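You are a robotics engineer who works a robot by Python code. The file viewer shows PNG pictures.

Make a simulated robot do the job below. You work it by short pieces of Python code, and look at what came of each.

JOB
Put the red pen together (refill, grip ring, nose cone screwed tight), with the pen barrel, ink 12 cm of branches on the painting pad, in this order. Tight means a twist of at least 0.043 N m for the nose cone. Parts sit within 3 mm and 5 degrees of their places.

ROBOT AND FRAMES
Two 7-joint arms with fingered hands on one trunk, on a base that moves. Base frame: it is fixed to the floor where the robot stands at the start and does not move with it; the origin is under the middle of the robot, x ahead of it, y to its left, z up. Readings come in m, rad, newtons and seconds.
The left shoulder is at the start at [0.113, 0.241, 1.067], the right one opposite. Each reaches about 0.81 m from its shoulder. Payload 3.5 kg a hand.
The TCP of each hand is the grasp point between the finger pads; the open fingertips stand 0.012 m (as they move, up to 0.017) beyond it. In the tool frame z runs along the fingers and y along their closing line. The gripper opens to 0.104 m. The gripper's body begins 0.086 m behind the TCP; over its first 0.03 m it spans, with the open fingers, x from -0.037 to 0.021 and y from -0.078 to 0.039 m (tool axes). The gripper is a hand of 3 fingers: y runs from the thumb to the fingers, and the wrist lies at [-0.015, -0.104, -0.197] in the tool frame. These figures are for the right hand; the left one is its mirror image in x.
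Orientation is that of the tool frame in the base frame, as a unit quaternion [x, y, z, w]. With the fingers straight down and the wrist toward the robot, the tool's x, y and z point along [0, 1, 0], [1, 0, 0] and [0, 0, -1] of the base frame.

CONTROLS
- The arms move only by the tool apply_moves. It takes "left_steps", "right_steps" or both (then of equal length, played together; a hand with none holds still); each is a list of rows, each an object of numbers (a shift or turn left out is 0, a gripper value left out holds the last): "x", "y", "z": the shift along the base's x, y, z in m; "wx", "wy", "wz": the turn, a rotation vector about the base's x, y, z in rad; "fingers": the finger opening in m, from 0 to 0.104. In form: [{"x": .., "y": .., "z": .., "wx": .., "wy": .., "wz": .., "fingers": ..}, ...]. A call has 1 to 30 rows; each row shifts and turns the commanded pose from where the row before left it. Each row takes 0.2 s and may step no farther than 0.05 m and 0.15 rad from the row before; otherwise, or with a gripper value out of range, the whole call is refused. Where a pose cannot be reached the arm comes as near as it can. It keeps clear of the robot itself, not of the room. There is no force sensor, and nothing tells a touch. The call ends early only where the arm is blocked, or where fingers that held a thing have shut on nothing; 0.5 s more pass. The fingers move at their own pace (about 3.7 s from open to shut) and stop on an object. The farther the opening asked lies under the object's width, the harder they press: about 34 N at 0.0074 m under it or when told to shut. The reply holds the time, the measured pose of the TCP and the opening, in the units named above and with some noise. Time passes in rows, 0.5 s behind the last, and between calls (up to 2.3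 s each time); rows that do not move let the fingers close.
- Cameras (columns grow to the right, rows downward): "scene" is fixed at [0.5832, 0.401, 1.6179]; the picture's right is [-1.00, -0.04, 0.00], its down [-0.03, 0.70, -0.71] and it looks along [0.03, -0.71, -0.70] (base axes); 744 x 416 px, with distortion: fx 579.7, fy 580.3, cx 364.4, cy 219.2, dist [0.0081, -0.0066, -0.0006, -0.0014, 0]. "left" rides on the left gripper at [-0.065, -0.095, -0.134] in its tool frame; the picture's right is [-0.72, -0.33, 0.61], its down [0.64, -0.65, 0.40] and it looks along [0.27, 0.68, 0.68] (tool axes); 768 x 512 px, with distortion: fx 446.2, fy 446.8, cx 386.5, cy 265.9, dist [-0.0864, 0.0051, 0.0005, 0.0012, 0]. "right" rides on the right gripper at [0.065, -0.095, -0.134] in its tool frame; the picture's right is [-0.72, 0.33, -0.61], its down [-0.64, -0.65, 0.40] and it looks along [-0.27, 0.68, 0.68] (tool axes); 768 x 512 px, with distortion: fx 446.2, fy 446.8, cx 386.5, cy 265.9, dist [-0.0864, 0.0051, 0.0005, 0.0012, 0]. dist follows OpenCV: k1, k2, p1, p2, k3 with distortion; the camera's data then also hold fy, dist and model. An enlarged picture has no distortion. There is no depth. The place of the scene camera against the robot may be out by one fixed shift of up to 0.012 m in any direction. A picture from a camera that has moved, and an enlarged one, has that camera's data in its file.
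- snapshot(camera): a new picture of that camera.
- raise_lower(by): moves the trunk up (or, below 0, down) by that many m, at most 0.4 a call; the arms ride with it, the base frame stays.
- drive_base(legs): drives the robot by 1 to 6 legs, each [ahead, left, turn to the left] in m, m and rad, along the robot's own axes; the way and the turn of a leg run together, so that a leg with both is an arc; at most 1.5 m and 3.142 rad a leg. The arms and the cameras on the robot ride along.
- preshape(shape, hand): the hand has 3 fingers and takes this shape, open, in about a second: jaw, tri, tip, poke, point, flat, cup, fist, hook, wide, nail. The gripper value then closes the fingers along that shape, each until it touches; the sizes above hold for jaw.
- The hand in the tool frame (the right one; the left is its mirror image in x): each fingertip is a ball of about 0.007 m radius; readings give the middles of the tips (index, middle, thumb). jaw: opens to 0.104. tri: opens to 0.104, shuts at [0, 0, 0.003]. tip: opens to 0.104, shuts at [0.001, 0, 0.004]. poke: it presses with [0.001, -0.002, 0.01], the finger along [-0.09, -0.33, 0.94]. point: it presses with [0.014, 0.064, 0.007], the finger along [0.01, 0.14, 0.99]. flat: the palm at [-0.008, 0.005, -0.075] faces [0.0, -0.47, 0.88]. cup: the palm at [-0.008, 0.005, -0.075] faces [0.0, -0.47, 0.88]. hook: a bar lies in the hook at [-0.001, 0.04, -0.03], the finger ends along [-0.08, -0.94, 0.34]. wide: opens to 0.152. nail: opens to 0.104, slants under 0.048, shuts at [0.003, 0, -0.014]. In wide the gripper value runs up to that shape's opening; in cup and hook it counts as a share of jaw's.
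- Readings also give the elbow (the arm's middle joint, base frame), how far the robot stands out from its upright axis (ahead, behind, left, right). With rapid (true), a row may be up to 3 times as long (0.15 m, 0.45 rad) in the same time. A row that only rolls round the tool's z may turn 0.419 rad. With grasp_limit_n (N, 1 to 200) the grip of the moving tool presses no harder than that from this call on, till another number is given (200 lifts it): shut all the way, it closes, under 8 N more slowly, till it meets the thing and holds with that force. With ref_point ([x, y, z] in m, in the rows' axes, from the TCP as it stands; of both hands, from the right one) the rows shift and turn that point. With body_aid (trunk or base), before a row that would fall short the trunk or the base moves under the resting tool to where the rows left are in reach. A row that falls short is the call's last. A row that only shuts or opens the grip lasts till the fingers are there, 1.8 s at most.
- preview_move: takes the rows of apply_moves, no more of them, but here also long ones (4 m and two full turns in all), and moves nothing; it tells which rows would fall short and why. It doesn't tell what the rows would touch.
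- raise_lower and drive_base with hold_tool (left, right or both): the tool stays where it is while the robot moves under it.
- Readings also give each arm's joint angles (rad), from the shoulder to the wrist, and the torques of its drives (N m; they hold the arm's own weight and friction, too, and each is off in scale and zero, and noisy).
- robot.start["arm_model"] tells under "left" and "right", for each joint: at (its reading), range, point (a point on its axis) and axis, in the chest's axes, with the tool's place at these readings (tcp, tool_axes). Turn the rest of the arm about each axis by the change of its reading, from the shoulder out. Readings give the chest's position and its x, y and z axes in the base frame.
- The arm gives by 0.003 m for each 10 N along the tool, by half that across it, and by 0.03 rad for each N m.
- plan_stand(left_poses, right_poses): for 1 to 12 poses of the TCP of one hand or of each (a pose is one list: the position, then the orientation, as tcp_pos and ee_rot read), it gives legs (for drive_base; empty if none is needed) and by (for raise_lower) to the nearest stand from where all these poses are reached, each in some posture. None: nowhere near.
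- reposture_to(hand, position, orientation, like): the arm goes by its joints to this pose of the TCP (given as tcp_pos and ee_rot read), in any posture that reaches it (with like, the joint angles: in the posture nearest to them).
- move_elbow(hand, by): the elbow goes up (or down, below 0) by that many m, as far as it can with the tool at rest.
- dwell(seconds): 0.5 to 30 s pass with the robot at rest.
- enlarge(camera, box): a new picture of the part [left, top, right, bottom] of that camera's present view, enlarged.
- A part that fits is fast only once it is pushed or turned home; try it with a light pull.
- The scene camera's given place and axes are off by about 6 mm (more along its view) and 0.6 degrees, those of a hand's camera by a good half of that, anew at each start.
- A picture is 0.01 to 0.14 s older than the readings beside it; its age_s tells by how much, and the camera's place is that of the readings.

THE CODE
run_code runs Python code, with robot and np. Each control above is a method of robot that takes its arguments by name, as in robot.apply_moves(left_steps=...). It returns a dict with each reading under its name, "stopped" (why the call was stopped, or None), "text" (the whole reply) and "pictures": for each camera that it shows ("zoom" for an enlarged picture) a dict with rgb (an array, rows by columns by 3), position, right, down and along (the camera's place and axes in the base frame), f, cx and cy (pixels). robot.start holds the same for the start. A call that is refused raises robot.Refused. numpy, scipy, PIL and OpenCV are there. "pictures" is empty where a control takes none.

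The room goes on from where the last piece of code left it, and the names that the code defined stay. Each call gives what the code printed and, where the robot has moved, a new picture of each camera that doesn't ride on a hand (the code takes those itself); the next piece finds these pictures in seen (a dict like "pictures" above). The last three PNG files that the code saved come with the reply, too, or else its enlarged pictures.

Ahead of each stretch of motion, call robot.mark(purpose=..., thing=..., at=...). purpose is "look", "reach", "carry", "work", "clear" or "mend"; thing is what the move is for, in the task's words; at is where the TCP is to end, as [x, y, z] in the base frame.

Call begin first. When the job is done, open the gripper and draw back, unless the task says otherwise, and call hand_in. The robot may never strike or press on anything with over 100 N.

Request:
begin()

```text
The code runs in /workdir/runs/start0.
clock: 0.0
left_tcp_pos: [0.5415, 0.0525, 1.2049]
left_ee_rot: [0.708, 0.706, 0.0, 0.0]
left_opening: 0.1038
left_shape: jaw
left_fingertips: [[-0.0067, 0.0575, 0.0025], [0.0106, 0.0587, 0.0035], [-0.0003, -0.0583, 0.0013]]
left_joint angles: [2.304, 0.171, -1.019, 1.293, 1.234, -2.011, 0.998]
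left_joint torques: [12.63, 1.52, 3.58, -0.62, -0.36, 0.4, 0.08]
left_elbow: [0.3705, 0.2703, 1.2181]
right_tcp_pos: [0.4433, -0.3537, 1.1076]
right_ee_rot: [0.706, 0.708, 0.0, 0.0]
right_opening: 0.1037
right_shape: jaw
right_fingertips: [[0.0053, 0.0575, 0.0028], [-0.0106, 0.059, 0.0034], [0.0002, -0.0583, 0.002]]
right_joint angles: [1.796, 1.18, -0.553, 2.039, 1.511, -2.011, 0.717]
right_joint torques: [5.51, 0.65, 3.59, -0.73, -0.18, 0.53, 0.09]
right_elbow: [0.2432, -0.5108, 1.0846]
trunk travel left (down, up): [-0.166, 0.588]
robot x, y, heading: [-0.0013, -0.0035, 0.002]
stands out: [0.618, 0.24, 0.343, 0.589]
chest position: [0.093, 0.0005, 1.0724]
chest axes: [[0.9659, 0.0, -0.2589], [0.0, 1.0, 0.0], [0.2589, 0.0, 0.9659]]
at 0 s; pictures: scene
```

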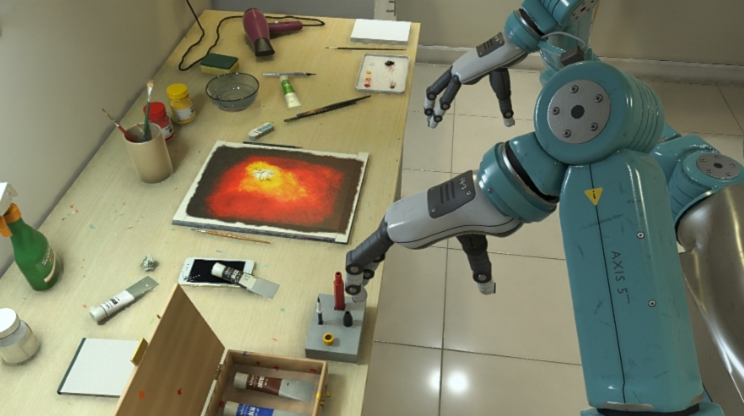

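```python
from PIL import Image
print(robot.start.keys())
print({k:(v if k!='pictures' else None) for k,v in robot.start.items() if k not in('text',)})
def sv(p,name):
    Image.fromarray(np.asarray(p['rgb']).astype(np.uint8)).save(name)
r=robot.enlarge(camera='scene',box=[285,260,395,370]); z1=r['pictures']['zoom']; sv(z1,'z1.png')
print({k:v for k,v in z1.items() if k!='rgb'}, z1['rgb'].shape)
r=robot.enlarge(camera='scene',box=[160,125,390,260]); z2=r['pictures']['zoom']; sv(z2,'z2.png')
print(r['text'])
r=robot.snapshot(camera='left'); l0=r['pictures']['left']; sv(l0,'l0.png')
print({k:v for k,v in l0.items() if k!='rgb'})
```

```text
dict_keys(['stopped', 'text', 'clock', 'left_tcp_pos', 'left_ee_rot', 'left_opening', 'left_shape', 'left_fingertips', 'left_joint angles', 'left_joint torques', 'left_elbow', 'right_tcp_pos', 'right_ee_rot', 'right_opening', 'right_shape', 'right_fingertips', 'right_joint angles', 'right_joint torques', 'right_elbow', 'trunk travel left (down, up)', 'robot x, y, heading', 'stands out', 'chest position', 'chest axes', 'pictures', 'arm_model'])
{'stopped': None, 'clock': 0.0, 'left_tcp_pos': [0.5415, 0.0525, 1.2049], 'left_ee_rot': [0.708, 0.706, 0.0, 0.0], 'left_opening': 0.1038, 'left_shape': 'jaw', 'left_fingertips': [[-0.0067, 0.0575, 0.0025], [0.0106, 0.0587, 0.0035], [-0.0003, -0.0583, 0.0013]], 'left_joint angles': [2.304, 0.171, -1.019, 1.293, 1.234, -2.011, 0.998], 'left_joint torques': [12.63, 1.52, 3.58, -0.62, -0.36, 0.4, 0.08], 'left_elbow': [0.3705, 0.2703, 1.2181], 'right_tcp_pos': [0.4433, -0.3537, 1.1076], 'right_ee_rot': [0.706, 0.708, 0.0, 0.0], 'right_opening': 0.1037, 'right_shape': 'jaw', 'right_fingertips': [[0.0053, 0.0575, 0.0028], [-0.0106, 0.059, 0.0034], [0.0002, -0.0583, 0.002]], 'right_joint angles': [1.796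, 1.18, -0.553, 2.039, 1.511, -2.011, 0.717], 'right_joint torques': [5.51, 0.65, 3.59, -0.73, -0.18, 0.53, 0.09], 'right_elbow': [0.2432, -0.5108, 1.0846], 'trunk travel left (down, up)': [-0.166, 0.588], 'robot x, y, heading': [-0.0013, -0.0035, 0.002], 'stands out': [0.618, 0.24, 0.343, 0.589], 'chest position': [0.093, 0.0005, 1.0724], 'chest axes': [[0.9659, 0.0, -0.2589], [0.0, 1.0, 0.0], [0.2589, 0.0, 0.9659]], 'pictures': None, 'arm_model': {'left': {'at': [2.30366, 0.17052, -1.01962, 1.29259, 1.23377, -2.0101, 0.9978], 'range': [[-1.15192, 2.96706], [-0.40143, 2.56563], [-2.56563, 2.56563], [0.03491, 2.51327], [-2.86234, 2.86234], [-2.00713, 2.00713], [-3.00197, 3.00197]], 'point': [[0.02, 0.1735, 0.0], [0.02, 0.2405, 0.0], [0.0863, 0.2559, 0.0597], [0.2339, 0.2676, 0.2128], [0.2532, 0.2111, 0.285], [0.2471, 0.0671, 0.4077], [0.2904, 0.0672, 0.3738]], 'axis': [[0.0, -1.0, 0.0], [-0.669, 0.0, 0.7432], [-0.7324, -0.1697, -0.6593], [0.636, -0.5161, -0.5737], [0.0324, 0.7606, -0.6484], [-0.5172, -0.5424, -0.6621], [-0.7878, -0.0005, 0.6159]], 'slides': [False, False, False, False, False, False, False], 'tcp': [0.399, 0.0521, 0.2442], 'tool_axes': [[-0.0006, 1.0, 0.0001], [0.966, 0.0005, 0.2585], [0.2585, 0.0003, -0.966]]}, 'right': {'at': [1.79682, 1.18002, -0.55275, 2.03924, 1.51111, -2.0101, 0.71785], 'range': [[-1.15192, 2.96706], [-0.40143, 2.56563], [-2.56563, 2.56563], [0.03491, 2.51327], [-2.86234, 2.86234], [-2.00713, 2.00713], [-3.00197, 3.00197]], 'point': [[0.02, -0.1735, 0.0], [0.02, -0.2405, 0.0], [0.0536, -0.3242, 0.0077], [0.1401, -0.5136, 0.0527], [0.1608, -0.4816, 0.1382], [0.1768, -0.3688, 0.2894], [0.2201, -0.3688, 0.2555]], 'axis': [[0.0, -1.0, 0.0], [0.2241, 0.0, -0.9746], [0.3713, -0.9246, 0.0854], [-0.8845, -0.3242, 0.3354], [0.0843, 0.596, 0.7986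], [0.4052, -0.7527, 0.5189], [0.7881, -0.0002, -0.6156]], 'slides': [False, False, False, False, False, False, False], 'tcp': [0.3287, -0.3538, 0.1259], 'tool_axes': [[-0.0004, 1.0, -0.0008], [0.9659, 0.0006, 0.2589], [0.2589, -0.0007, -0.9659]]}}}
{'position': array([0.5832, 0.401 , 1.6179]), 'right': array([-0.9994, -0.0357,  0.    ]), 'down': array([-0.0251,  0.7021, -0.7116]), 'along': array([ 0.0254, -0.7111, -0.7026]), 'f': 2199.4, 'cx': 464.3, 'cy': -154.8, 'age_s': 0.018} (417, 744, 3)
3.09 times; it has an f, cx and cy of its own
{'position': array([ 0.4469, -0.0128,  1.3383]), 'right': array([-0.3249, -0.7203, -0.613 ]), 'down': array([-0.6535,  0.6395, -0.405 ]), 'along': array([ 0.6836,  0.269 , -0.6785]), 'f': 446.2, 'cx': 386.5, 'cy': 265.9, 'fy': 446.8, 'dist': array([-0.0864,  0.0051,  0.0005,  0.0012,  0.    ]), 'model': 'radial', 'age_s': 0.026}
at 0 s; pictures: z1.png, z2.png, l0.png
```

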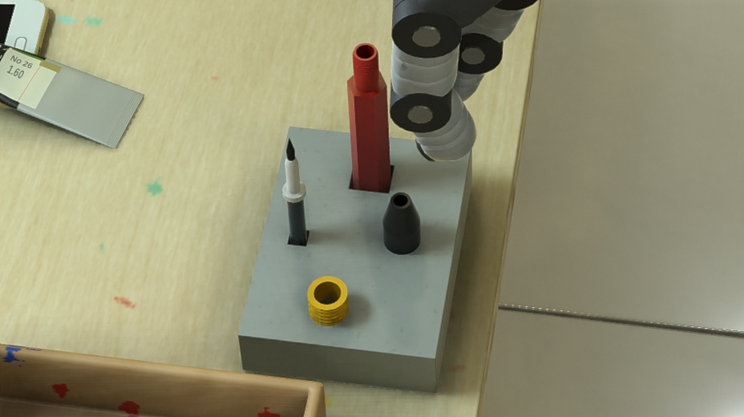

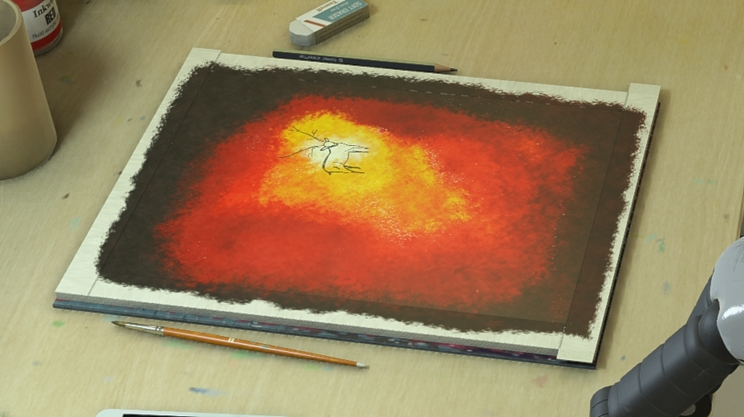

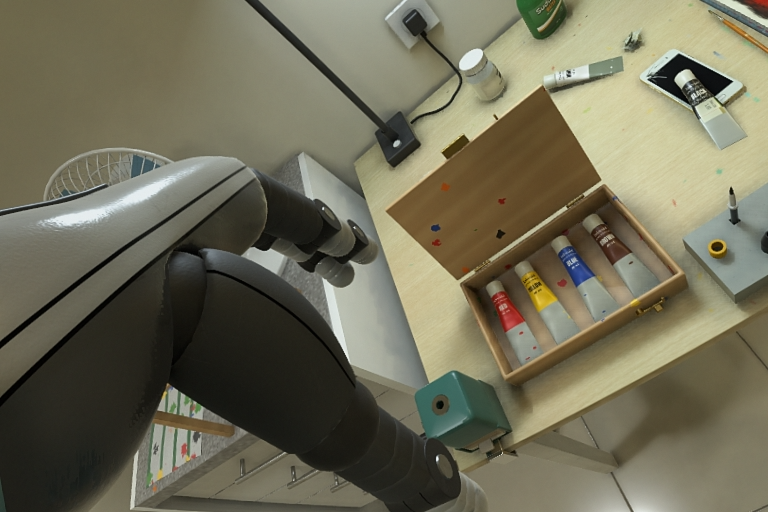

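```python
r=robot.snapshot(camera='right'); r0=r['pictures']['right']; sv(r0,'r0.png')
print({k:v for k,v in r0.items() if k!='rgb'})
r=robot.enlarge(camera='scene',box=[275,268,399,338]); z3=r['pictures']['zoom']; sv(z3,'z3.png')
print({k:v for k,v in z3.items() if k!='rgb'}, z3['rgb'].shape)
r=robot.enlarge(camera='left',box=[620,175,768,305]); z4=r['pictures']['zoom']; sv(z4,'z4.png')
print({k:v for k,v in z4.items() if k!='rgb'}, z4['rgb'].shape)
```

```text
{'position': array([ 0.3477, -0.2892,  1.2428]), 'right': array([ 0.326 , -0.7184,  0.6144]), 'down': array([-0.6525, -0.6413, -0.4038]), 'along': array([ 0.6841, -0.2692, -0.6779]), 'f': 446.2, 'cx': 386.5, 'cy': 265.9, 'fy': 446.8, 'dist': array([-0.0864,  0.0051,  0.0005,  0.0012,  0.    ]), 'model': 'radial', 'age_s': 0.043}
{'position': array([0.5832, 0.401 , 1.6179]), 'right': array([-0.9994, -0.0357,  0.    ]), 'down': array([-0.0251,  0.7021, -0.7116]), 'along': array([ 0.0254, -0.7111, -0.7026]), 'f': 3450.1, 'cx': 534.7, 'cy': -289.9, 'age_s': 0.018} (417, 744, 3)
{'position': array([ 0.4469, -0.0128,  1.3383]), 'right': array([-0.3249, -0.7203, -0.613 ]), 'down': array([-0.6535,  0.6395, -0.405 ]), 'along': array([ 0.6836,  0.269 , -0.6785]), 'f': 1636.6, 'cx': -806.7, 'cy': 359.1, 'age_s': 0.026} (512, 768, 3)
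at 0 s; pictures: r0.png, z3.png, z4.png
```

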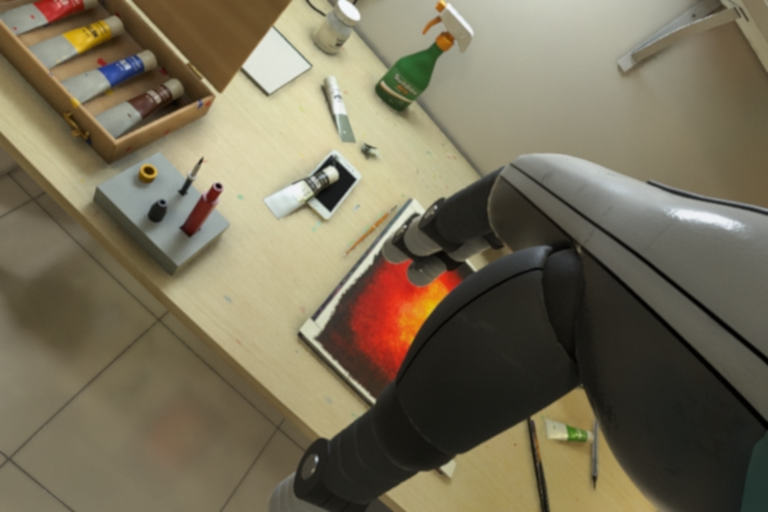

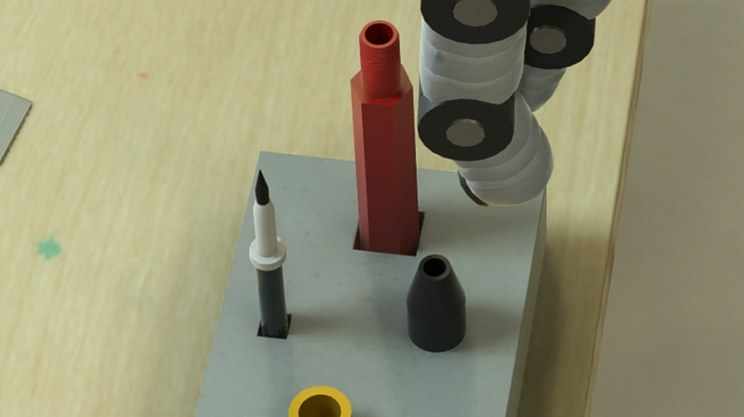

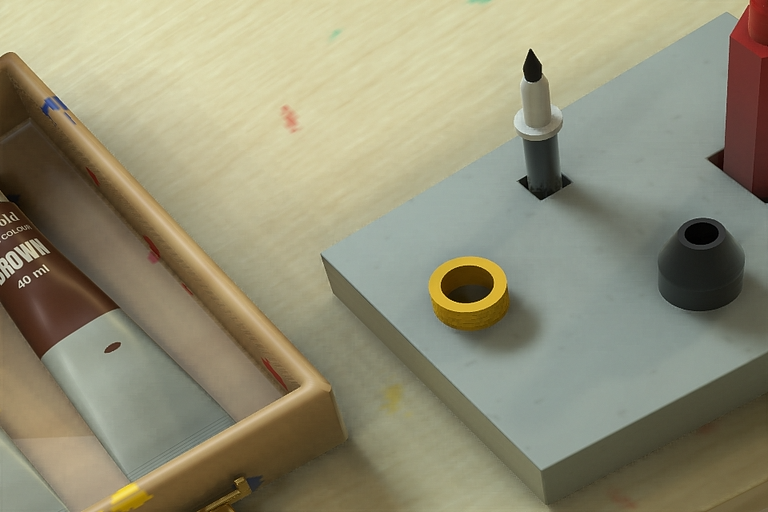

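```python
r=robot.enlarge(camera='right',box=[85,145,245,280]); z5=r['pictures']['zoom']; sv(z5,'z5.png')
print({k:v for k,v in z5.items() if k!='rgb'}, z5['rgb'].shape)
r=robot.enlarge(camera='scene',box=[275,300,399,370]); z6=r['pictures']['zoom']; sv(z6,'z6.png')
print({k:v for k,v in z6.items() if k!='rgb'})
r=robot.enlarge(camera='scene',box=[210,140,334,210]); z7=r['pictures']['zoom']; sv(z7,'z7.png')
print({k:v for k,v in z7.items() if k!='rgb'})
import cv2
from scipy.spatial.transform import Rotation as R
def ray(p,u,v):
    if 'dist' in p and p['dist'] is not None:
        K=np.array([[p['f'],0,p['cx']],[0,p.get('fy',p['f']),p['cy']],[0,0,1]])
        x,y=cv2.undistortPoints(np.array([[[u,v]]],float),K,np.array(p['dist'],float))[0,0]
    else:
        x=(u-p['cx'])/p['f']; y=(v-p['cy'])/p['f']
    d=np.array(p['right'])*x+np.array(p['down'])*y+np.array(p['along'])
    return np.array(p['position'],float), d/np.linalg.norm(d)
def proj(p,X):
    d=np.array(X,float)-p['position']
    c=np.array([d@p['right'],d@p['down'],d@p['along']])
    if 'dist' in p and p['dist'] is not None:
        K=np.array([[p['f'],0,p['cx']],[0,p.get('fy',p['f']),p['cy']],[0,0,1]])
        return cv2.projectPoints(c[None],np.zeros(3),np.zeros(3),K,np.array(p['dist'],float))[0][0,0]
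    return np.array([p['cx']+p['f']*c[0]/c[2],p['cy']+p['f']*c[1]/c[2]])
def tri(obs):
    A=np.zeros((3,3));b=np.zeros(3);rs=[]
    for p,u,v in obs:
        o,d=ray(p,u,v); M=np.eye(3)-np.outer(d,d);A+=M;b+=M@o;rs.append((o,d))
    X=np.linalg.solve(A,b)
    return X,[float(np.linalg.norm(np.cross(X-o,d))) for o,d in rs]
def onz(p,u,v,z):
    o,d=ray(p,u,v); return o+d*(z-o[2])/d[2]
```

```text
{'position': array([ 0.3477, -0.2892,  1.2428]), 'right': array([ 0.326 , -0.7184,  0.6144]), 'down': array([-0.6525, -0.6413, -0.4038]), 'along': array([ 0.6841, -0.2692, -0.6779]), 'f': 1609.2, 'cx': 1215.2, 'cy': 459.2, 'age_s': 0.043} (512, 768, 3)
{'position': array([0.5832, 0.401 , 1.6179]), 'right': array([-0.9994, -0.0357,  0.    ]), 'down': array([-0.0251,  0.7021, -0.7116]), 'along': array([ 0.0254, -0.7111, -0.7026]), 'f': 3454.2, 'cx': 534.6, 'cy': -480.9, 'age_s': 0.018}
{'position': array([0.5832, 0.401 , 1.6179]), 'right': array([-0.9994, -0.0357,  0.    ]), 'down': array([-0.0251,  0.7021, -0.7116]), 'along': array([ 0.0254, -0.7111, -0.7026]), 'f': 3454.2, 'cx': 921.6, 'cy': 471.1, 'age_s': 0.018}
at 0 s; pictures: z5.png, z6.png, z7.png
```

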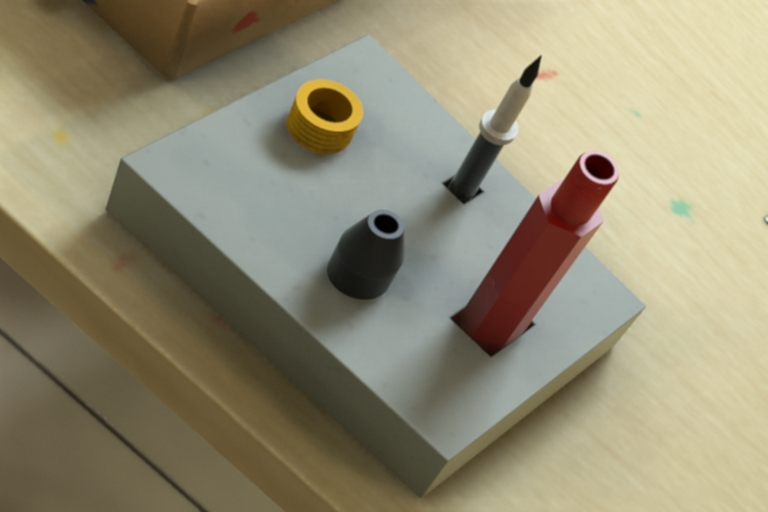

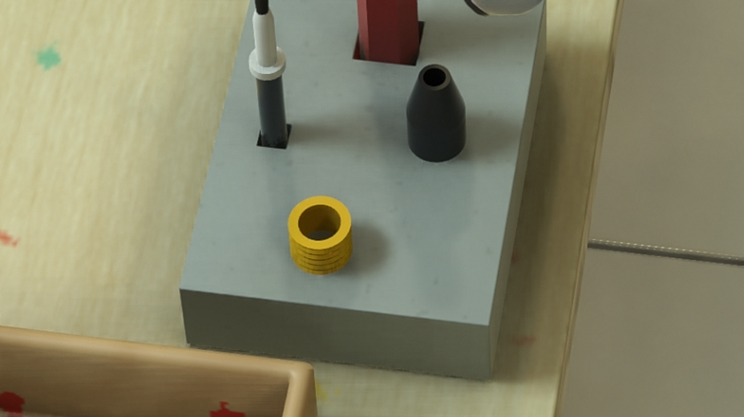

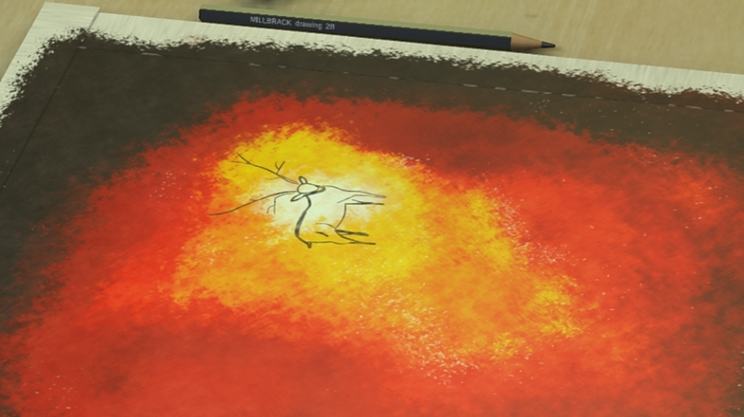

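```python
np.set_printoptions(precision=4,suppress=True)
pts={
'tip':[(z3,260.5,169.5),(z4,531.5,48),(z5,541,55)],
'collar':[(z3,268,251),(z4,538.5,120),(z5,499.5,126)],
'refhole':[(z3,274,326),(z4,544,181),(z5,464,186)],
'barreltop':[(z3,379,34),(z5,599,167)],
'conetop':[(z3,434.5,266),(z4,701.5,233),(z5,386,223.5)],
'ringtop':[(z6,319.5,222),(z4,468,284),(z5,329,104.5)],
'c_farleft':[(z6,180,289),(z4,321,254),(z5,368,35)],
'c_nearleft':[(z6,489.5,324),(z4,542,470),(z5,122,158)],
'c_nearleft_b':[(z6,488,379),(z4,548,504),(z5,107,209)],
'c_farright':[(z3,260,151),(z4,728,13),(z5,645,306)],
}
for k,o in pts.items():
    X,e=tri(o); print(k,X,np.array(e))
    if len(o)==3:
        print('     LR',*tri(o[1:]),' SR',tri([o[0],o[2]])[0],' SL',tri(o[:2])[0])
```

```text
tip [ 0.6835 -0.2001  0.849 ] [0.0069 0.0083 0.002 ]
     LR [ 0.6782 -0.2018  0.8604] [0.003628427630417825, 0.00362842763041775]  SR [ 0.6834 -0.1964  0.846 ]  SL [ 0.6872 -0.2078  0.8373]
collar [ 0.6836 -0.2001  0.8106] [0.0066 0.0082 0.0021]
     LR [ 0.6783 -0.2017  0.8229] [0.0036629575556928057, 0.0036629575556928343]  SR [ 0.6833 -0.1964  0.8076]  SL [ 0.6873 -0.2079  0.7981]
refhole [ 0.6839 -0.1999  0.7739] [0.0067 0.0084 0.0022]
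     LR [ 0.6783 -0.2015  0.7875] [0.0036801206054537447, 0.003680120605453667]  SR [ 0.6835 -0.1961  0.771 ]  SL [ 0.6878 -0.2081  0.76  ]
barreltop [ 0.6518 -0.2328  0.8628] [0.0023 0.0023]
conetop [ 0.635  -0.2003  0.8043] [0.0058 0.008  0.0025]
     LR [ 0.6302 -0.2017  0.817 ] [0.003721991277339373, 0.003721991277339136]  SR [ 0.6348 -0.1966  0.8014]  SL [ 0.6386 -0.2095  0.7894]
ringtop [ 0.6662 -0.1604  0.7878] [0.006  0.0081 0.0025]
     LR [ 0.6609 -0.1626  0.8009] [0.0037418792293210257, 0.0037418792293213233]  SR [ 0.6657 -0.1564  0.7853]  SL [ 0.67   -0.1681  0.7739]
c_farleft [ 0.7061 -0.1459  0.7742] [0.0065 0.0081 0.0022]
     LR [ 0.7006 -0.1485  0.7869] [0.0036804293680045125, 0.003680429368004475]  SR [ 0.7054 -0.142   0.7719]  SL [ 0.7098 -0.1521  0.7623]
c_nearleft [ 0.6167 -0.1363  0.7746] [0.0054 0.0077 0.0027]
     LR [ 0.6124 -0.139   0.7877] [0.0035629972332504507, 0.0035629972332504646]  SR [ 0.6161 -0.1324  0.7725]  SL [ 0.6197 -0.144   0.7593]
c_nearleft_b [ 0.6171 -0.1364  0.7454] [0.0053 0.0079 0.003 ]
     LR [ 0.6122 -0.1391  0.7603] [0.0036504323428388497, 0.0036504323428390205]  SR [ 0.6165 -0.1324  0.7433]  SL [ 0.6204 -0.1448  0.728 ]
c_farright [ 0.6937 -0.266   0.7728] [0.0067 0.0085 0.0022]
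     LR [ 0.6873 -0.266   0.787 ] [0.0038014478732423065, 0.0038014478732424717]  SR [ 0.6937 -0.2625  0.7693]  SL [ 0.698  -0.2761  0.7582]
at 0 s; pictures: none, as the robot has not moved
```

```python
def zoom(cam,c,name=None,k=6):
    W,H=(744,416) if cam=='scene' else (768,512)
    w,h=W/k,H/k
    l=min(max(c[0]-w/2,0),W-w); t=min(max(c[1]-h/2,0),H-h)
    r=robot.enlarge(camera=cam,box=[int(round(l)),int(round(t)),int(round(l+w)),int(round(t+h))])
    p=r['pictures']['zoom']; p['cam']=cam; p['r']={k:v for k,v in r.items() if k!='pictures'}
    if name: sv(p,name)
    return p
a=zoom('right',(425,250),'a.png',5)
print(a['r'])
print({k:v for k,v in a.items() if k not in('rgb','r')})
b=zoom('right',(195,215),'b.png',6)
c=zoom('scene',(470,100),'c.png',6)
print({k:v for k,v in b.items() if k not in('rgb','r')})
r=robot.snapshot(camera='right'); print(r.keys())
print([m for m in dir(robot) if not m.startswith('_')])
```

```text
{'stopped': None, 'text': '4.96 times; it has an f, cx and cy of its own', '4.96 times; it has an f, cx and cy of its own': ''}
{'position': array([ 0.3477, -0.2892,  1.2428]), 'right': array([ 0.326 , -0.7184,  0.6144]), 'down': array([-0.6525, -0.6413, -0.4038]), 'along': array([ 0.6841, -0.2692, -0.6779]), 'f': 2211.4, 'cx': 191.3, 'cy': 335.4, 'age_s': 0.043, 'cam': 'right'}
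{'position': array([ 0.3477, -0.2892,  1.2428]), 'right': array([ 0.326 , -0.7184,  0.6144]), 'down': array([-0.6525, -0.6413, -0.4038]), 'along': array([ 0.6841, -0.2692, -0.6779]), 'f': 2509.4, 'cx': 1491.1, 'cy': 551.8, 'age_s': 0.043, 'cam': 'right'}
dict_keys(['stopped', 'text', 'taken', 'pictures'])
['Refused', 'start']
at 0 s; pictures: a.png, b.png, c.png
```

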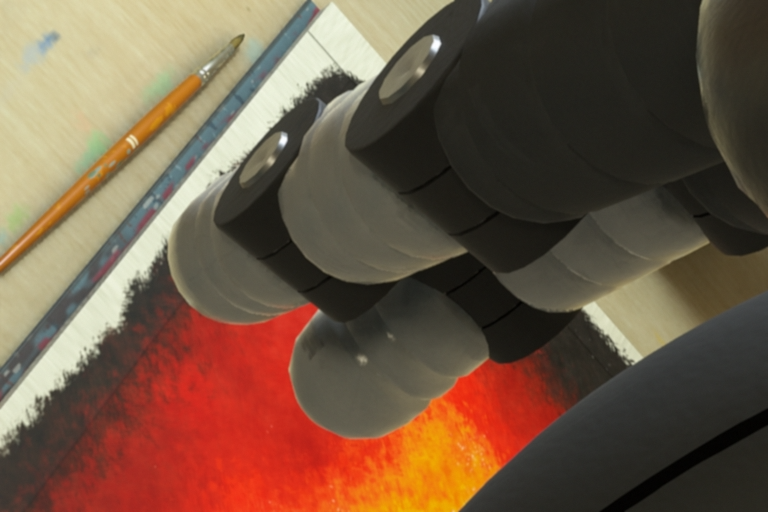

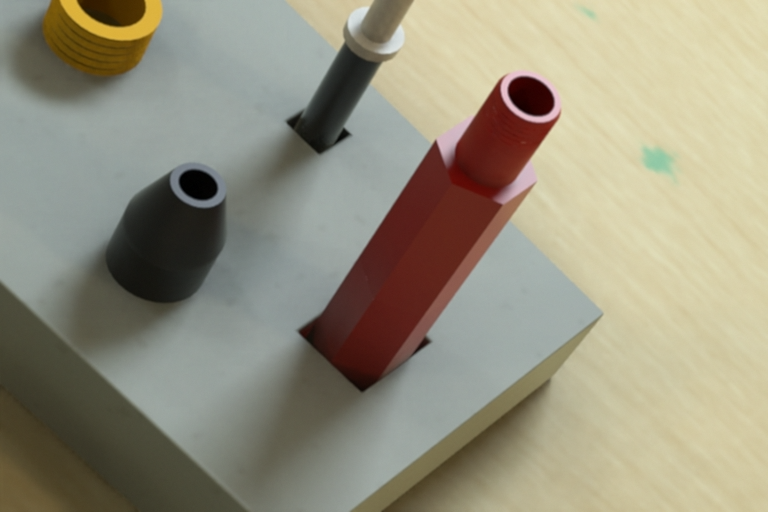

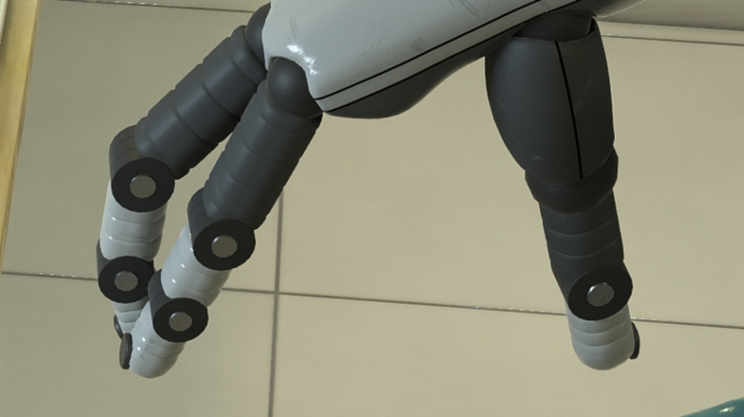

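```python
from scipy.optimize import least_squares
AM=robot.start['arm_model']
S=dict(robot.start)
def fk(q,hand='right',chest=None,full=False):
    m=AM[hand]
    cp,ca=chest if chest is not None else (S['chest position'],S['chest axes'])
    Rm=np.array(ca).T; t=np.array(cp,float)
    P=[];A=[]
    for i in range(7):
        a=np.array(m['axis'][i]);a=a/np.linalg.norm(a);p=np.array(m['point'][i])
        P.append(Rm@p+t);A.append(Rm@a)
        Ri=R.from_rotvec(a*(q[i]-m['at'][i])).as_matrix()
        t=t+Rm@(p-Ri@p); Rm=Rm@Ri
    pos=Rm@np.array(m['tcp'])+t; Rt=Rm@np.array(m['tool_axes']).T
    if full: return pos,Rt,np.array(P),np.array(A)
    return pos,Rt
print(fk(S['right_joint angles']))
RNG=np.array(AM['right']['range'])
def ik(pos,Rt,q0,hand='right',chest=None,w=0.002):
    q0=np.clip(np.array(q0,float),RNG[:,0]+1e-3,RNG[:,1]-1e-3)
    def f(q):
        p,Rr=fk(q,hand,chest)
        return np.r_[(p-pos),0.3*R.from_matrix(Rr@Rt.T).as_rotvec(),w*(q-q0)]
    s=least_squares(f,q0,bounds=(RNG[:,0],RNG[:,1]))
    return s.x,np.linalg.norm(s.fun[:6])
R0=np.array([[0,1,0],[1,0,0],[0,0,-1.]]).T
def Rz(a): return R.from_rotvec([0,0,a]).as_matrix()
def Rx(a): return R.from_rotvec([a,0,0]).as_matrix()
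def Ry(a): return R.from_rotvec([0,a,0]).as_matrix()
D=np.pi/180
for sg in (1,-1):
    q=S['right_joint angles']
    for a in range(0,181,15):
        q,e=ik(np.array([0.65,-0.235,0.875]),Rz(sg*a*D)@R0,q)
        P=fk(q,full=True)[2]
        print(sg*a,q,round(e,4),P[3])
```

```text
(array([ 0.443 , -0.3535,  1.1085]), array([[-0.0007,  1.    , -0.0017],
       [ 1.    ,  0.0007, -0.0016],
       [-0.0016, -0.0017, -1.    ]]))
0 [ 1.4326  0.7235 -0.9741  1.664   0.8374 -1.4395  0.7545] 0.0 [ 0.3413 -0.4218  0.9879]
15 [ 1.421   0.7572 -0.9431  1.6179  0.9985 -1.3204  0.4421] 0.0 [ 0.3346 -0.4302  0.9886]
30 [ 1.4168  0.7579 -0.9069  1.5283  1.1823 -1.2661  0.0882] 0.0 [ 0.3341 -0.4308  0.9886]
45 [ 1.426   0.724  -0.8695  1.3983  1.3577 -1.2917 -0.281 ] 0.0 [ 0.3405 -0.4233  0.9891]
60 [ 1.458   0.661  -0.8434  1.2294  1.495  -1.3854 -0.6371] 0.0 [ 0.3531 -0.4082  0.993 ]
75 [ 1.5177  0.5737 -0.8387  1.0177  1.5816 -1.5216 -0.9756] 0.0 [ 0.3701 -0.3857  1.0034]
90 [ 1.6093  0.4566 -0.8599  0.7394  1.6136 -1.6765 -1.3212] 0.0 [ 0.3898 -0.3534  1.0234]
105 [ 1.7807  0.2379 -0.9221  0.2082  1.5644 -1.8224 -1.797 ] 0.003 [ 0.4113 -0.2888  1.069 ]
120 [ 1.7903  0.2083 -0.9565  0.198   1.5407 -1.9226 -2.0111] 0.0206 [ 0.4127 -0.2794  1.071 ]
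135 [ 1.8036  0.1793 -1.0679  0.1979  1.5657 -2.0068 -2.2312] 0.0347 [ 0.4138 -0.269   1.0723]
150 [ 1.8855  0.1477 -1.9117  0.2026  2.2728 -2.0071 -2.4932] 0.0446 [ 0.4147 -0.2576  1.0735]
165 [ 1.9481  0.0736 -2.5656  0.2331  2.7652 -2.0071 -2.7894] 0.0497 [ 0.415  -0.2466  1.078 ]
180 [ 1.9693  0.0514 -2.509   0.2992  2.5782 -2.0071 -3.002 ] 0.0503 [ 0.4147 -0.2385  1.0854]
0 [ 1.4326  0.7235 -0.9741  1.664   0.8374 -1.4395  0.7545] 0.0 [ 0.3413 -0.4218  0.9879]
-15 [ 1.4457  0.6614 -0.995   1.6644  0.7082 -1.5958  1.017 ] 0.0 [ 0.3523 -0.4062  0.9863]
-30 [ 1.4641  0.5824 -1.013   1.6194  0.6128 -1.7582  1.2418] 0.0 [ 0.3653 -0.3855  0.9858]
-45 [ 1.4843  0.4932 -1.0223  1.5308  0.5427 -1.9091  1.4385] 0.0 [ 0.378  -0.3612  0.9866]
-60 [ 1.5585  0.4254 -1.1096  1.4017  0.5807 -2.0071  1.6725] 0.0 [ 0.3905 -0.341   1.0022]
-75 [ 1.7279  0.3768 -1.3676  1.2336  0.833  -2.0071  1.9777] 0.0 [ 0.4021 -0.3248  1.0425]
-90 [ 1.8283  0.2837 -1.5417  1.023   1.0398 -2.0071  2.1885] 0.0 [ 0.4099 -0.2968  1.0667]
-105 [ 1.881   0.1594 -1.6806  0.7469  1.2218 -2.0071  2.3205] 0.0 [ 0.4144 -0.2596  1.0786]
-120 [ 1.8583 -0.0797 -1.7363  0.2049  1.2606 -2.0069  2.2692] 0.0026 [ 0.4107 -0.1877  1.0701]
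-135 [ 1.9154 -0.0815 -2.364   0.2024  1.9993 -2.0071  2.5002] 0.0202 [ 0.4119 -0.1954  1.0715]
-150 [ 1.9555 -0.0458 -2.5656  0.2645  2.337  -2.0071  2.7557] 0.0347 [ 0.4136 -0.2105  1.0801]
-165 [ 1.9679  0.0036 -2.5656  0.2913  2.4797 -2.0071  3.002 ] 0.0453 [ 0.4145 -0.2254  1.0839]
-180 [ 1.8957  0.0475 -2.5656  0.142   2.554  -2.0071  3.002 ] 0.0779 [ 0.4152 -0.2387  1.0621]
at 0 s; pictures: none, as the robot has not moved
```

```python
def tipsW(S,h):
    Rt=R.from_quat(S[h+'_ee_rot']).as_matrix()
    return np.array(S[h+'_tcp_pos'])+np.array(S[h+'_fingertips'])@Rt.T
def sph_outline(p,C,r,n=72):
    d=np.array(C)-p['position'];L=np.linalg.norm(d);d=d/L
    e1=np.cross(d,p['down']);e1/=np.linalg.norm(e1);e1=-e1;e2=np.cross(d,e1)
    rr=r*L/np.sqrt(L*L-r*r)
    return np.array([proj(p,C+rr*(np.cos(t)*e1+np.sin(t)*e2)) for t in np.linspace(0,2*np.pi,n)])
def overlay(p,curves,name,pts=(),col=(0,255,255),up=1):
    im=np.ascontiguousarray(np.asarray(p['rgb']).astype(np.uint8)).copy()
    if up!=1: im=cv2.resize(im,None,fx=up,fy=up,interpolation=cv2.INTER_CUBIC)
    for c in curves:
        cv2.polylines(im,[np.round(((np.array(c)+.5)*up-.5)*16).astype(np.int32)],False,col,1,cv2.LINE_AA,4)
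    for q in pts:
        cv2.circle(im,tuple(np.round(((np.array(q)+.5)*up-.5)*16).astype(int).tolist()),20,(255,0,255),-1,cv2.LINE_AA,4)
    if name: Image.fromarray(im).save(name)
    return im
def stack(ims,name,cols=2):
    h=max(i.shape[0] for i in ims);w=max(i.shape[1] for i in ims)
    rows=(len(ims)+cols-1)//cols
    o=np.zeros((rows*h,cols*w,3),np.uint8)
    for k,i in enumerate(ims):
        o[(k//cols)*h:(k//cols)*h+i.shape[0],(k%cols)*w:(k%cols)*w+i.shape[1]]=i
    Image.fromarray(o).save(name)
TR=tipsW(S,'right');TL=tipsW(S,'left')
d=zoom('scene',(360,285)); e=zoom('scene',(487,280)); f_=zoom('left',(345,258),k=5); g=zoom('right',(295,480),k=5)
overlay(a,[sph_outline(a,t,.007) for t in TR],'a.png')
stack([overlay(c,[sph_outline(c,t,.007) for t in TR],None),overlay(d,[sph_outline(d,t,.007) for t in TL],None),overlay(e,[sph_outline(e,t,.007) for t in TL],None),zoom('scene',(560,50))['rgb']],'b.png')
stack([overlay(f_,[sph_outline(f_,t,.007) for t in TL],None),overlay(g,[sph_outline(g,t,.007) for t in TR],None)],'c.png')
```

```text
Traceback (most recent call last):
  File "code7", line 28, in <module>
    overlay(a,[sph_outline(a,t,.007) for t in TR],'a.png')
               ~~~~~~~~~~~^^^^^^^^^^
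  File "code7", line 6, in sph_outline
    d=np.array(C)-p['position'];L=np.linalg.norm(d);d=d/L
                  ~^^^^^^^^^^^^
TypeError: 'int' object is not subscriptable
at 0 s; pictures: 016_zoom.png, 017_zoom.png, 018_zoom.png
```

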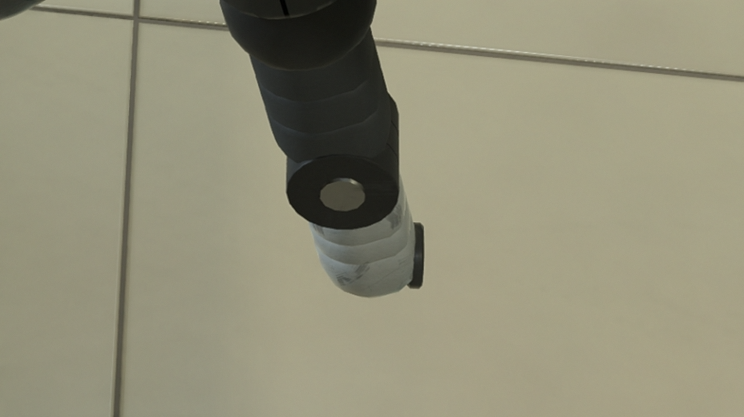

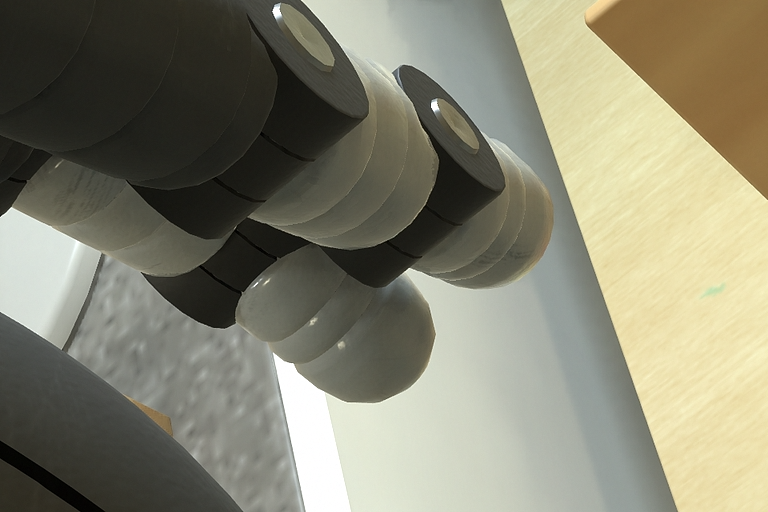

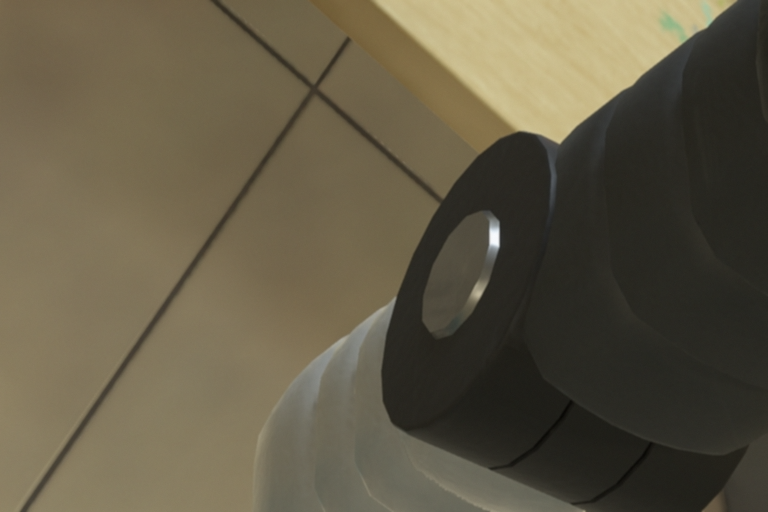

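```python
P={}
P['r_f']=zoom('right',(425,250),None,5);P['r_b']=b;P['s_r']=c;P['s_lf']=d;P['s_lt']=e;P['l_f']=f_;P['r_t']=g
overlay(P['r_f'],[sph_outline(P['r_f'],t,.007) for t in TR],'a.png')
stack([overlay(c,[sph_outline(c,t,.007) for t in TR],None),overlay(d,[sph_outline(d,t,.007) for t in TL],None),overlay(e,[sph_outline(e,t,.007) for t in TL],None),zoom('scene',(560,50))['rgb']],'b.png')
stack([overlay(f_,[sph_outline(f_,t,.007) for t in TL],None),overlay(g,[sph_outline(g,t,.007) for t in TR],None)],'c.png')
```

```text
at 0 s; pictures: a.png, b.png, c.png
```

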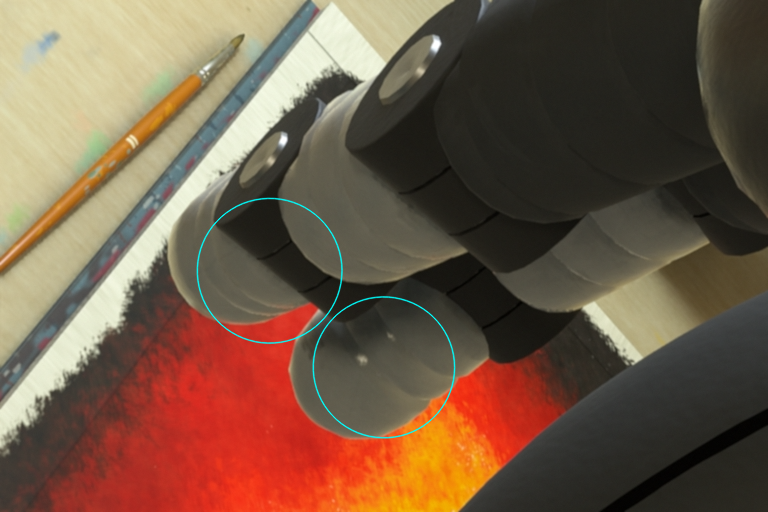

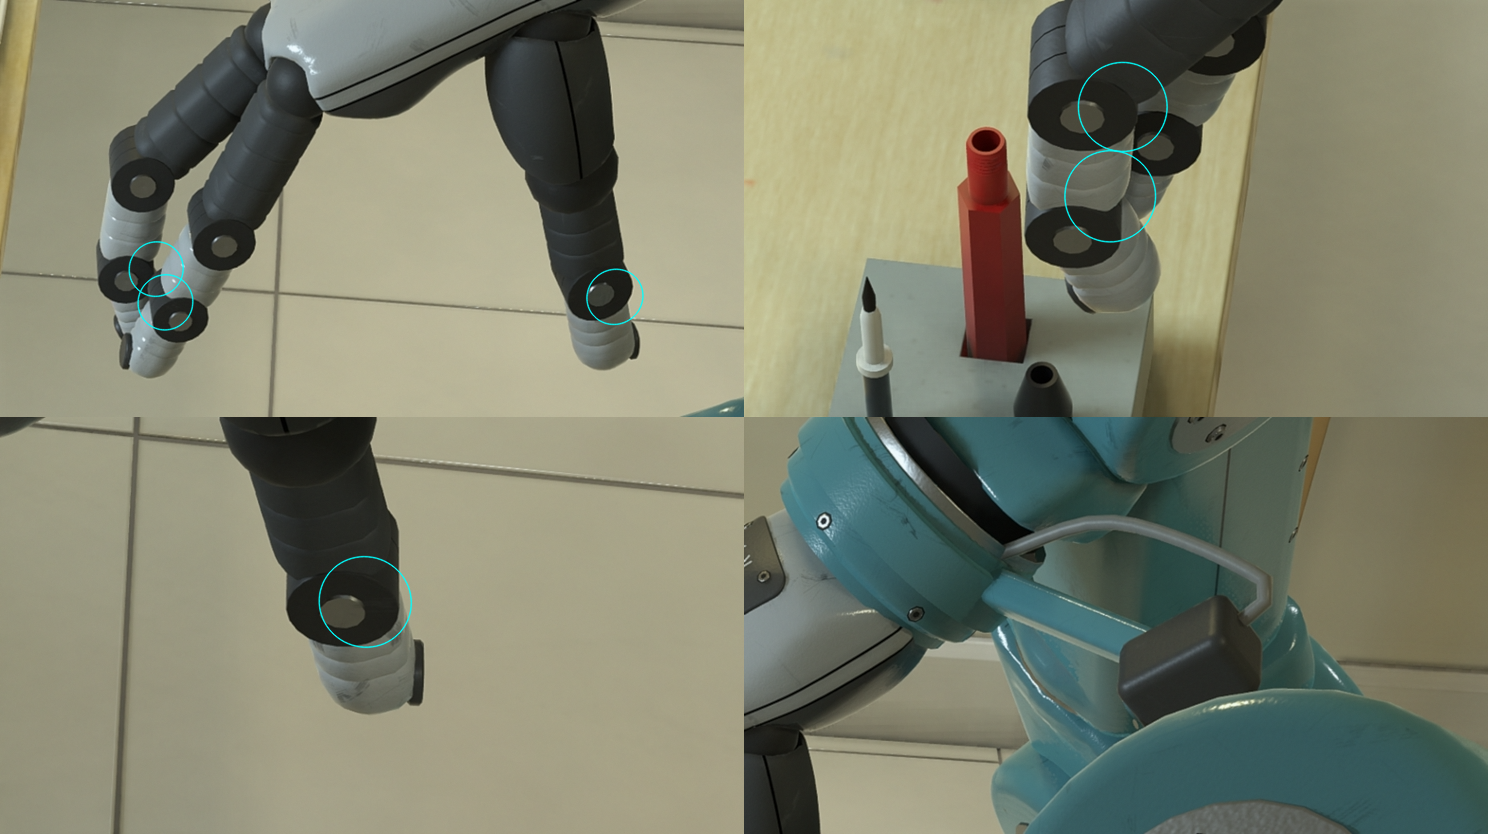

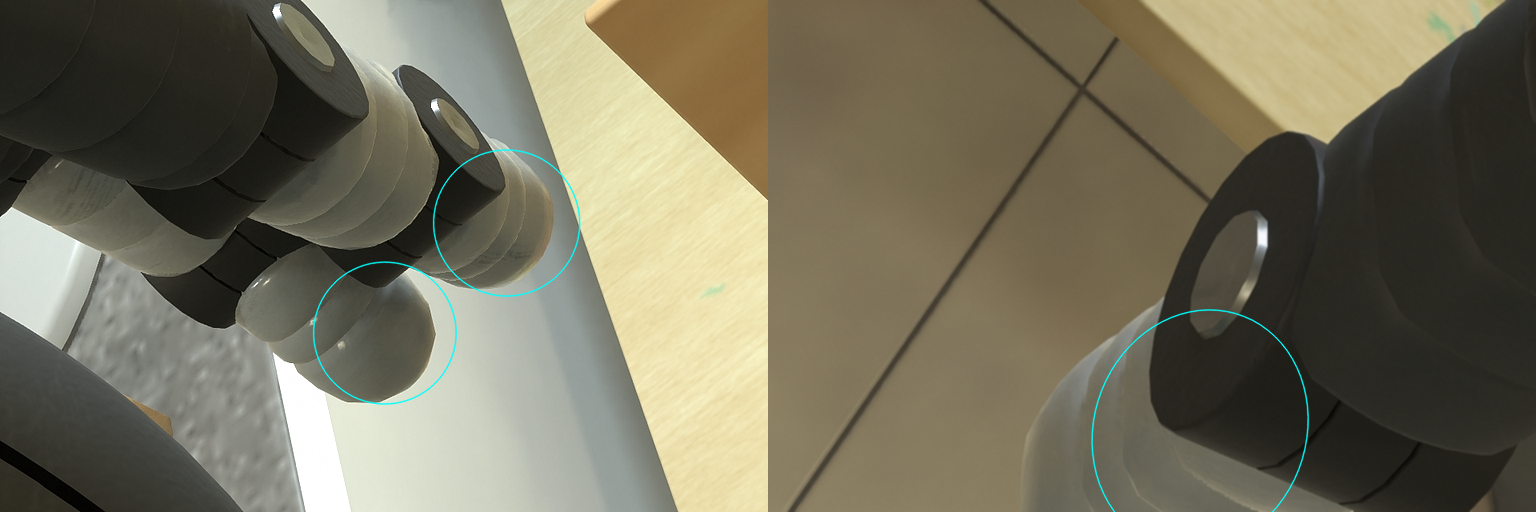

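```python
for p_ in (z1,z2,z3,z6,z7): p_['cam']='scene'
z4['cam']='left';l0['cam']='left';z5['cam']='right';r0['cam']='right'
s0=robot.start['pictures']['scene'];s0['cam']='scene'
CAL={'scene':np.zeros(6),'left':np.zeros(6),'right':np.zeros(6)}
def cor(p,cal=None):
    x=(cal or CAL)[p['cam']]
    Rc=np.array([p['right'],p['down'],p['along']]).T
    q=dict(p); q['position']=np.array(p['position'])+Rc@x[:3]
    Rn=Rc@R.from_rotvec(x[3:]).as_matrix()
    q['right'],q['down'],q['along']=Rn.T
    return q
OBS=[]  # (pic,u,v,name or xyz,sigma m)
for k,o in pts.items():
    for p_,u,v in o: OBS.append((p_,u,v,k,0.0003))
OBS+=[(P['r_f'],243,250,TR[0],.0006),(P['r_f'],360,368,TR[1],.0006),(P['l_f'],480,215,TL[0],.0006),(P['l_f'],364,331,TL[1],.0006),
(P['r_t'],377,478,TR[2],.0012),(P['s_r'],151,351,TR[0],.0007),(P['s_r'],603,339,TR[2],.0007),(P['s_lf'],369,265,TL[1],.0007),(P['s_lt'],367,245,TL[2],.0007)]
PT={}
def ba(verbose=True,extra=None):
    names=sorted({o[3] for o in OBS if isinstance(o[3],str)})
    X0=[]
    for n in names:
        if n in PT: X0.append(PT[n])
        else: X0.append(tri([(cor(o[0]),o[1],o[2]) for o in OBS if isinstance(o[3],str) and o[3]==n])[0])
    x0=np.r_[CAL['scene'],CAL['left'],CAL['right'],np.ravel(X0)]
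    sg=np.r_[[.008,.008,.012],[.008]*3,[.003]*3,[.005]*3,[.003]*3,[.005]*3]
    def f(x):
        cal={'scene':x[:6],'left':x[6:12],'right':x[12:18]};X=dict(zip(names,x[18:].reshape(-1,3)))
        res=[];cache={}
        for p,u,v,n,s in OBS:
            if id(p) not in cache: cache[id(p)]=cor(p,cal)
            q=cache[id(p)];W=X[n] if isinstance(n,str) else n
            dep=(W-q['position'])@q['along']
            res+=list((proj(q,W)-[u,v])*dep/q['f']/s)
        res+=list(x[:18]/sg)
        zs=[X[k][2] for k in ('c_farleft','c_nearleft','c_farright','refhole','c_nearright') if k in X]
        res+=list((np.array(zs)-np.mean(zs))/.0002)
        res+=list((X['c_nearleft']-X['c_nearleft_b'])[:2]/.0003)
        if extra: res+=list(extra(X))
        return np.array(res)
    s=least_squares(f,x0,x_scale=1e-3,loss='soft_l1',f_scale=2)
    x=s.x;CAL.update({'scene':x[:6],'left':x[6:12],'right':x[12:18]});PT.update(dict(zip(names,x[18:].reshape(-1,3))))
    C=np.linalg.inv(s.jac.T@s.jac);sd=np.sqrt(np.diag(C))
    if verbose:
        print('cost',s.cost,len(s.fun)-len(x))
        for i,k in enumerate(('scene','left','right')): print(k,CAL[k],sd[6*i:6*i+6])
        for i,n in enumerate(names): print(n,PT[n],sd[18+3*i:21+3*i])
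        for i,o in enumerate(OBS):
            rr=s.fun[2*i:2*i+2]
            if np.abs(rr).max()>2: print('res',i,o[0]['cam'],o[3],rr)
ba()
```

```text
cost 13.378255836549341 52
scene [-0.0025 -0.0077 -0.0008  0.0056  0.0045  0.0086] [0.0015 0.0018 0.0029 0.0024 0.0022 0.0025]
left [ 0.0024  0.0002  0.0014 -0.0019 -0.0011  0.0037] [0.0009 0.0008 0.0015 0.0031 0.0031 0.0019]
right [ 0.0022  0.001   0.0047  0.0025  0.0026 -0.0001] [0.0008 0.0009 0.0013 0.0035 0.0032 0.0028]
barreltop [ 0.6491 -0.2393  0.8737] [0.0012 0.001  0.0019]
c_farleft [ 0.7037 -0.1501  0.7826] [0.0017 0.0011 0.0026]
c_farright [ 0.6905 -0.2682  0.7826] [0.0016 0.0014 0.0026]
c_nearleft [ 0.6155 -0.1405  0.7826] [0.0014 0.001  0.0026]
c_nearleft_b [ 0.6157 -0.1405  0.7543] [0.0014 0.001  0.0028]
collar [ 0.6811 -0.2036  0.8187] [0.0015 0.0011 0.0023]
conetop [ 0.633  -0.2035  0.8127] [0.0013 0.001  0.0023]
refhole [ 0.6814 -0.2033  0.7827] [0.0016 0.0012 0.0026]
ringtop [ 0.6641 -0.1643  0.796 ] [0.0015 0.001  0.0025]
tip [ 0.681  -0.2037  0.8563] [0.0014 0.001  0.0021]
res 29 right [ 0.5008 -0.3482  1.1048] [-0.1466  2.2447]
at 0 s; pictures: none, as the robot has not moved
```

```python
def wid(p,uv1,uv2,X):
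    q=cor(p);o,d1=ray(q,*uv1);_,d2=ray(q,*uv2)
    return np.linalg.norm(d1-d2)*np.linalg.norm(X-o)
def onaxis(p,u,v,xy):
    o,d=ray(cor(p),u,v);t=((np.array(xy[:2])-o[:2])@d[:2])/(d[:2]@d[:2]);return o+t*d
print('neck',wid(z3,(359.5,35),(398.5,35),PT['barreltop']),'bore',wid(z3,(365,34),(393,34),PT['barreltop']))
print('tube',wid(z4,(525,160),(559,156),PT['collar']),'white',wid(z4,(522,100),(550,97),PT['collar']+[0,0,.01]),'collar',wid(z4,(514.5,123),(563,118),PT['collar']))
print('ring',wid(z6,(288,221),(351,223),PT['ringtop']),wid(z6,(298.5,221),(340.5,223),PT['ringtop']))
print('cone',wid(z6,(406.5,115),(466,115),PT['conetop']-[0,0,.017]),wid(z6,(418,77),(450.5,77),PT['conetop']),wid(z4,(685,233),(718,233),PT['conetop']))
zs=PT['refhole'][2]
for uv in [(297,331),(362,391),(432,341)]: print('sock',onz(cor(P['r_b']),*uv,zs))
for uv in [(353,248),(417,255),(424,212)]: print('sock s',onz(cor(z3),*uv,zs))
def circ(p,C,r,ax=(0,0,1),n=49):
    ax=np.array(ax,float);ax/=np.linalg.norm(ax);e1=np.cross(ax,[0.3,1,0.01]);e1/=np.linalg.norm(e1);e2=np.cross(ax,e1)
    q=cor(p)
    return np.array([proj(q,np.array(C)+r*(np.cos(t)*e1+np.sin(t)*e2)) for t in np.linspace(0,2*np.pi,n)])
print('hex top',onaxis(P['r_b'],486.5,160,PT['barreltop']))
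zh=onaxis(P['r_b'],486.5,160,PT['barreltop'])[2]
for uv in [(436,140),(451,181),(502,205),(537,180)]: print('hex',onz(cor(P['r_b']),*uv,zh))
print('white top',onaxis(z3,263,205,PT['collar']),'cone shoulder',onaxis(z6,436,113,PT['conetop']))
for uv in [(180,289),(489.5,324)]: print(onz(cor(z6),*uv,zs))
zt=0.754
print('pad',[onz(cor(z2),*uv,zt+.01) for uv in [(55,292),(594,363),(661,86),(193,48)]])
print('table edge',onz(cor(s0),368,380,zt),onz(cor(s0),400,160,zt))
```

```text
neck 0.011067364128110149 bore 0.007946074294988583
tube 0.007390277088603096 white 0.005989546627761853 collar 0.010523312558555894
ring 0.017874287767031507 0.011925972123105146
cone 0.017363766308533014 0.009374091924074039 0.0063941335425123464
sock [ 0.6404 -0.2296  0.7827]
sock [ 0.6388 -0.2459  0.7827]
sock [ 0.6581 -0.2483  0.7827]
sock s [ 0.6597 -0.232   0.7827]
sock s [ 0.6403 -0.2299  0.7827]
sock s [ 0.639  -0.246   0.7827]
hex top [ 0.6491 -0.2392  0.8517]
hex [ 0.6454 -0.231   0.8517]
hex [ 0.6405 -0.2378  0.8517]
hex [ 0.6436 -0.2466  0.8517]
hex [ 0.653  -0.2476  0.8517]
white top [ 0.6811 -0.2035  0.8401] cone shoulder [ 0.633  -0.2035  0.7949]
[ 0.7035 -0.1498  0.7827]
[ 0.6152 -0.1405  0.7827]
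pad [array([ 1.0188, -0.4734,  0.764 ]), array([ 0.6451, -0.4151,  0.764 ]), array([ 0.6071, -0.7123,  0.764 ]), array([ 0.9819, -0.7531,  0.764 ])]
table edge [ 0.5957 -0.1099  0.754 ] [ 0.532  -0.6992  0.754 ]
at 0 s; pictures: none, as the robot has not moved
```

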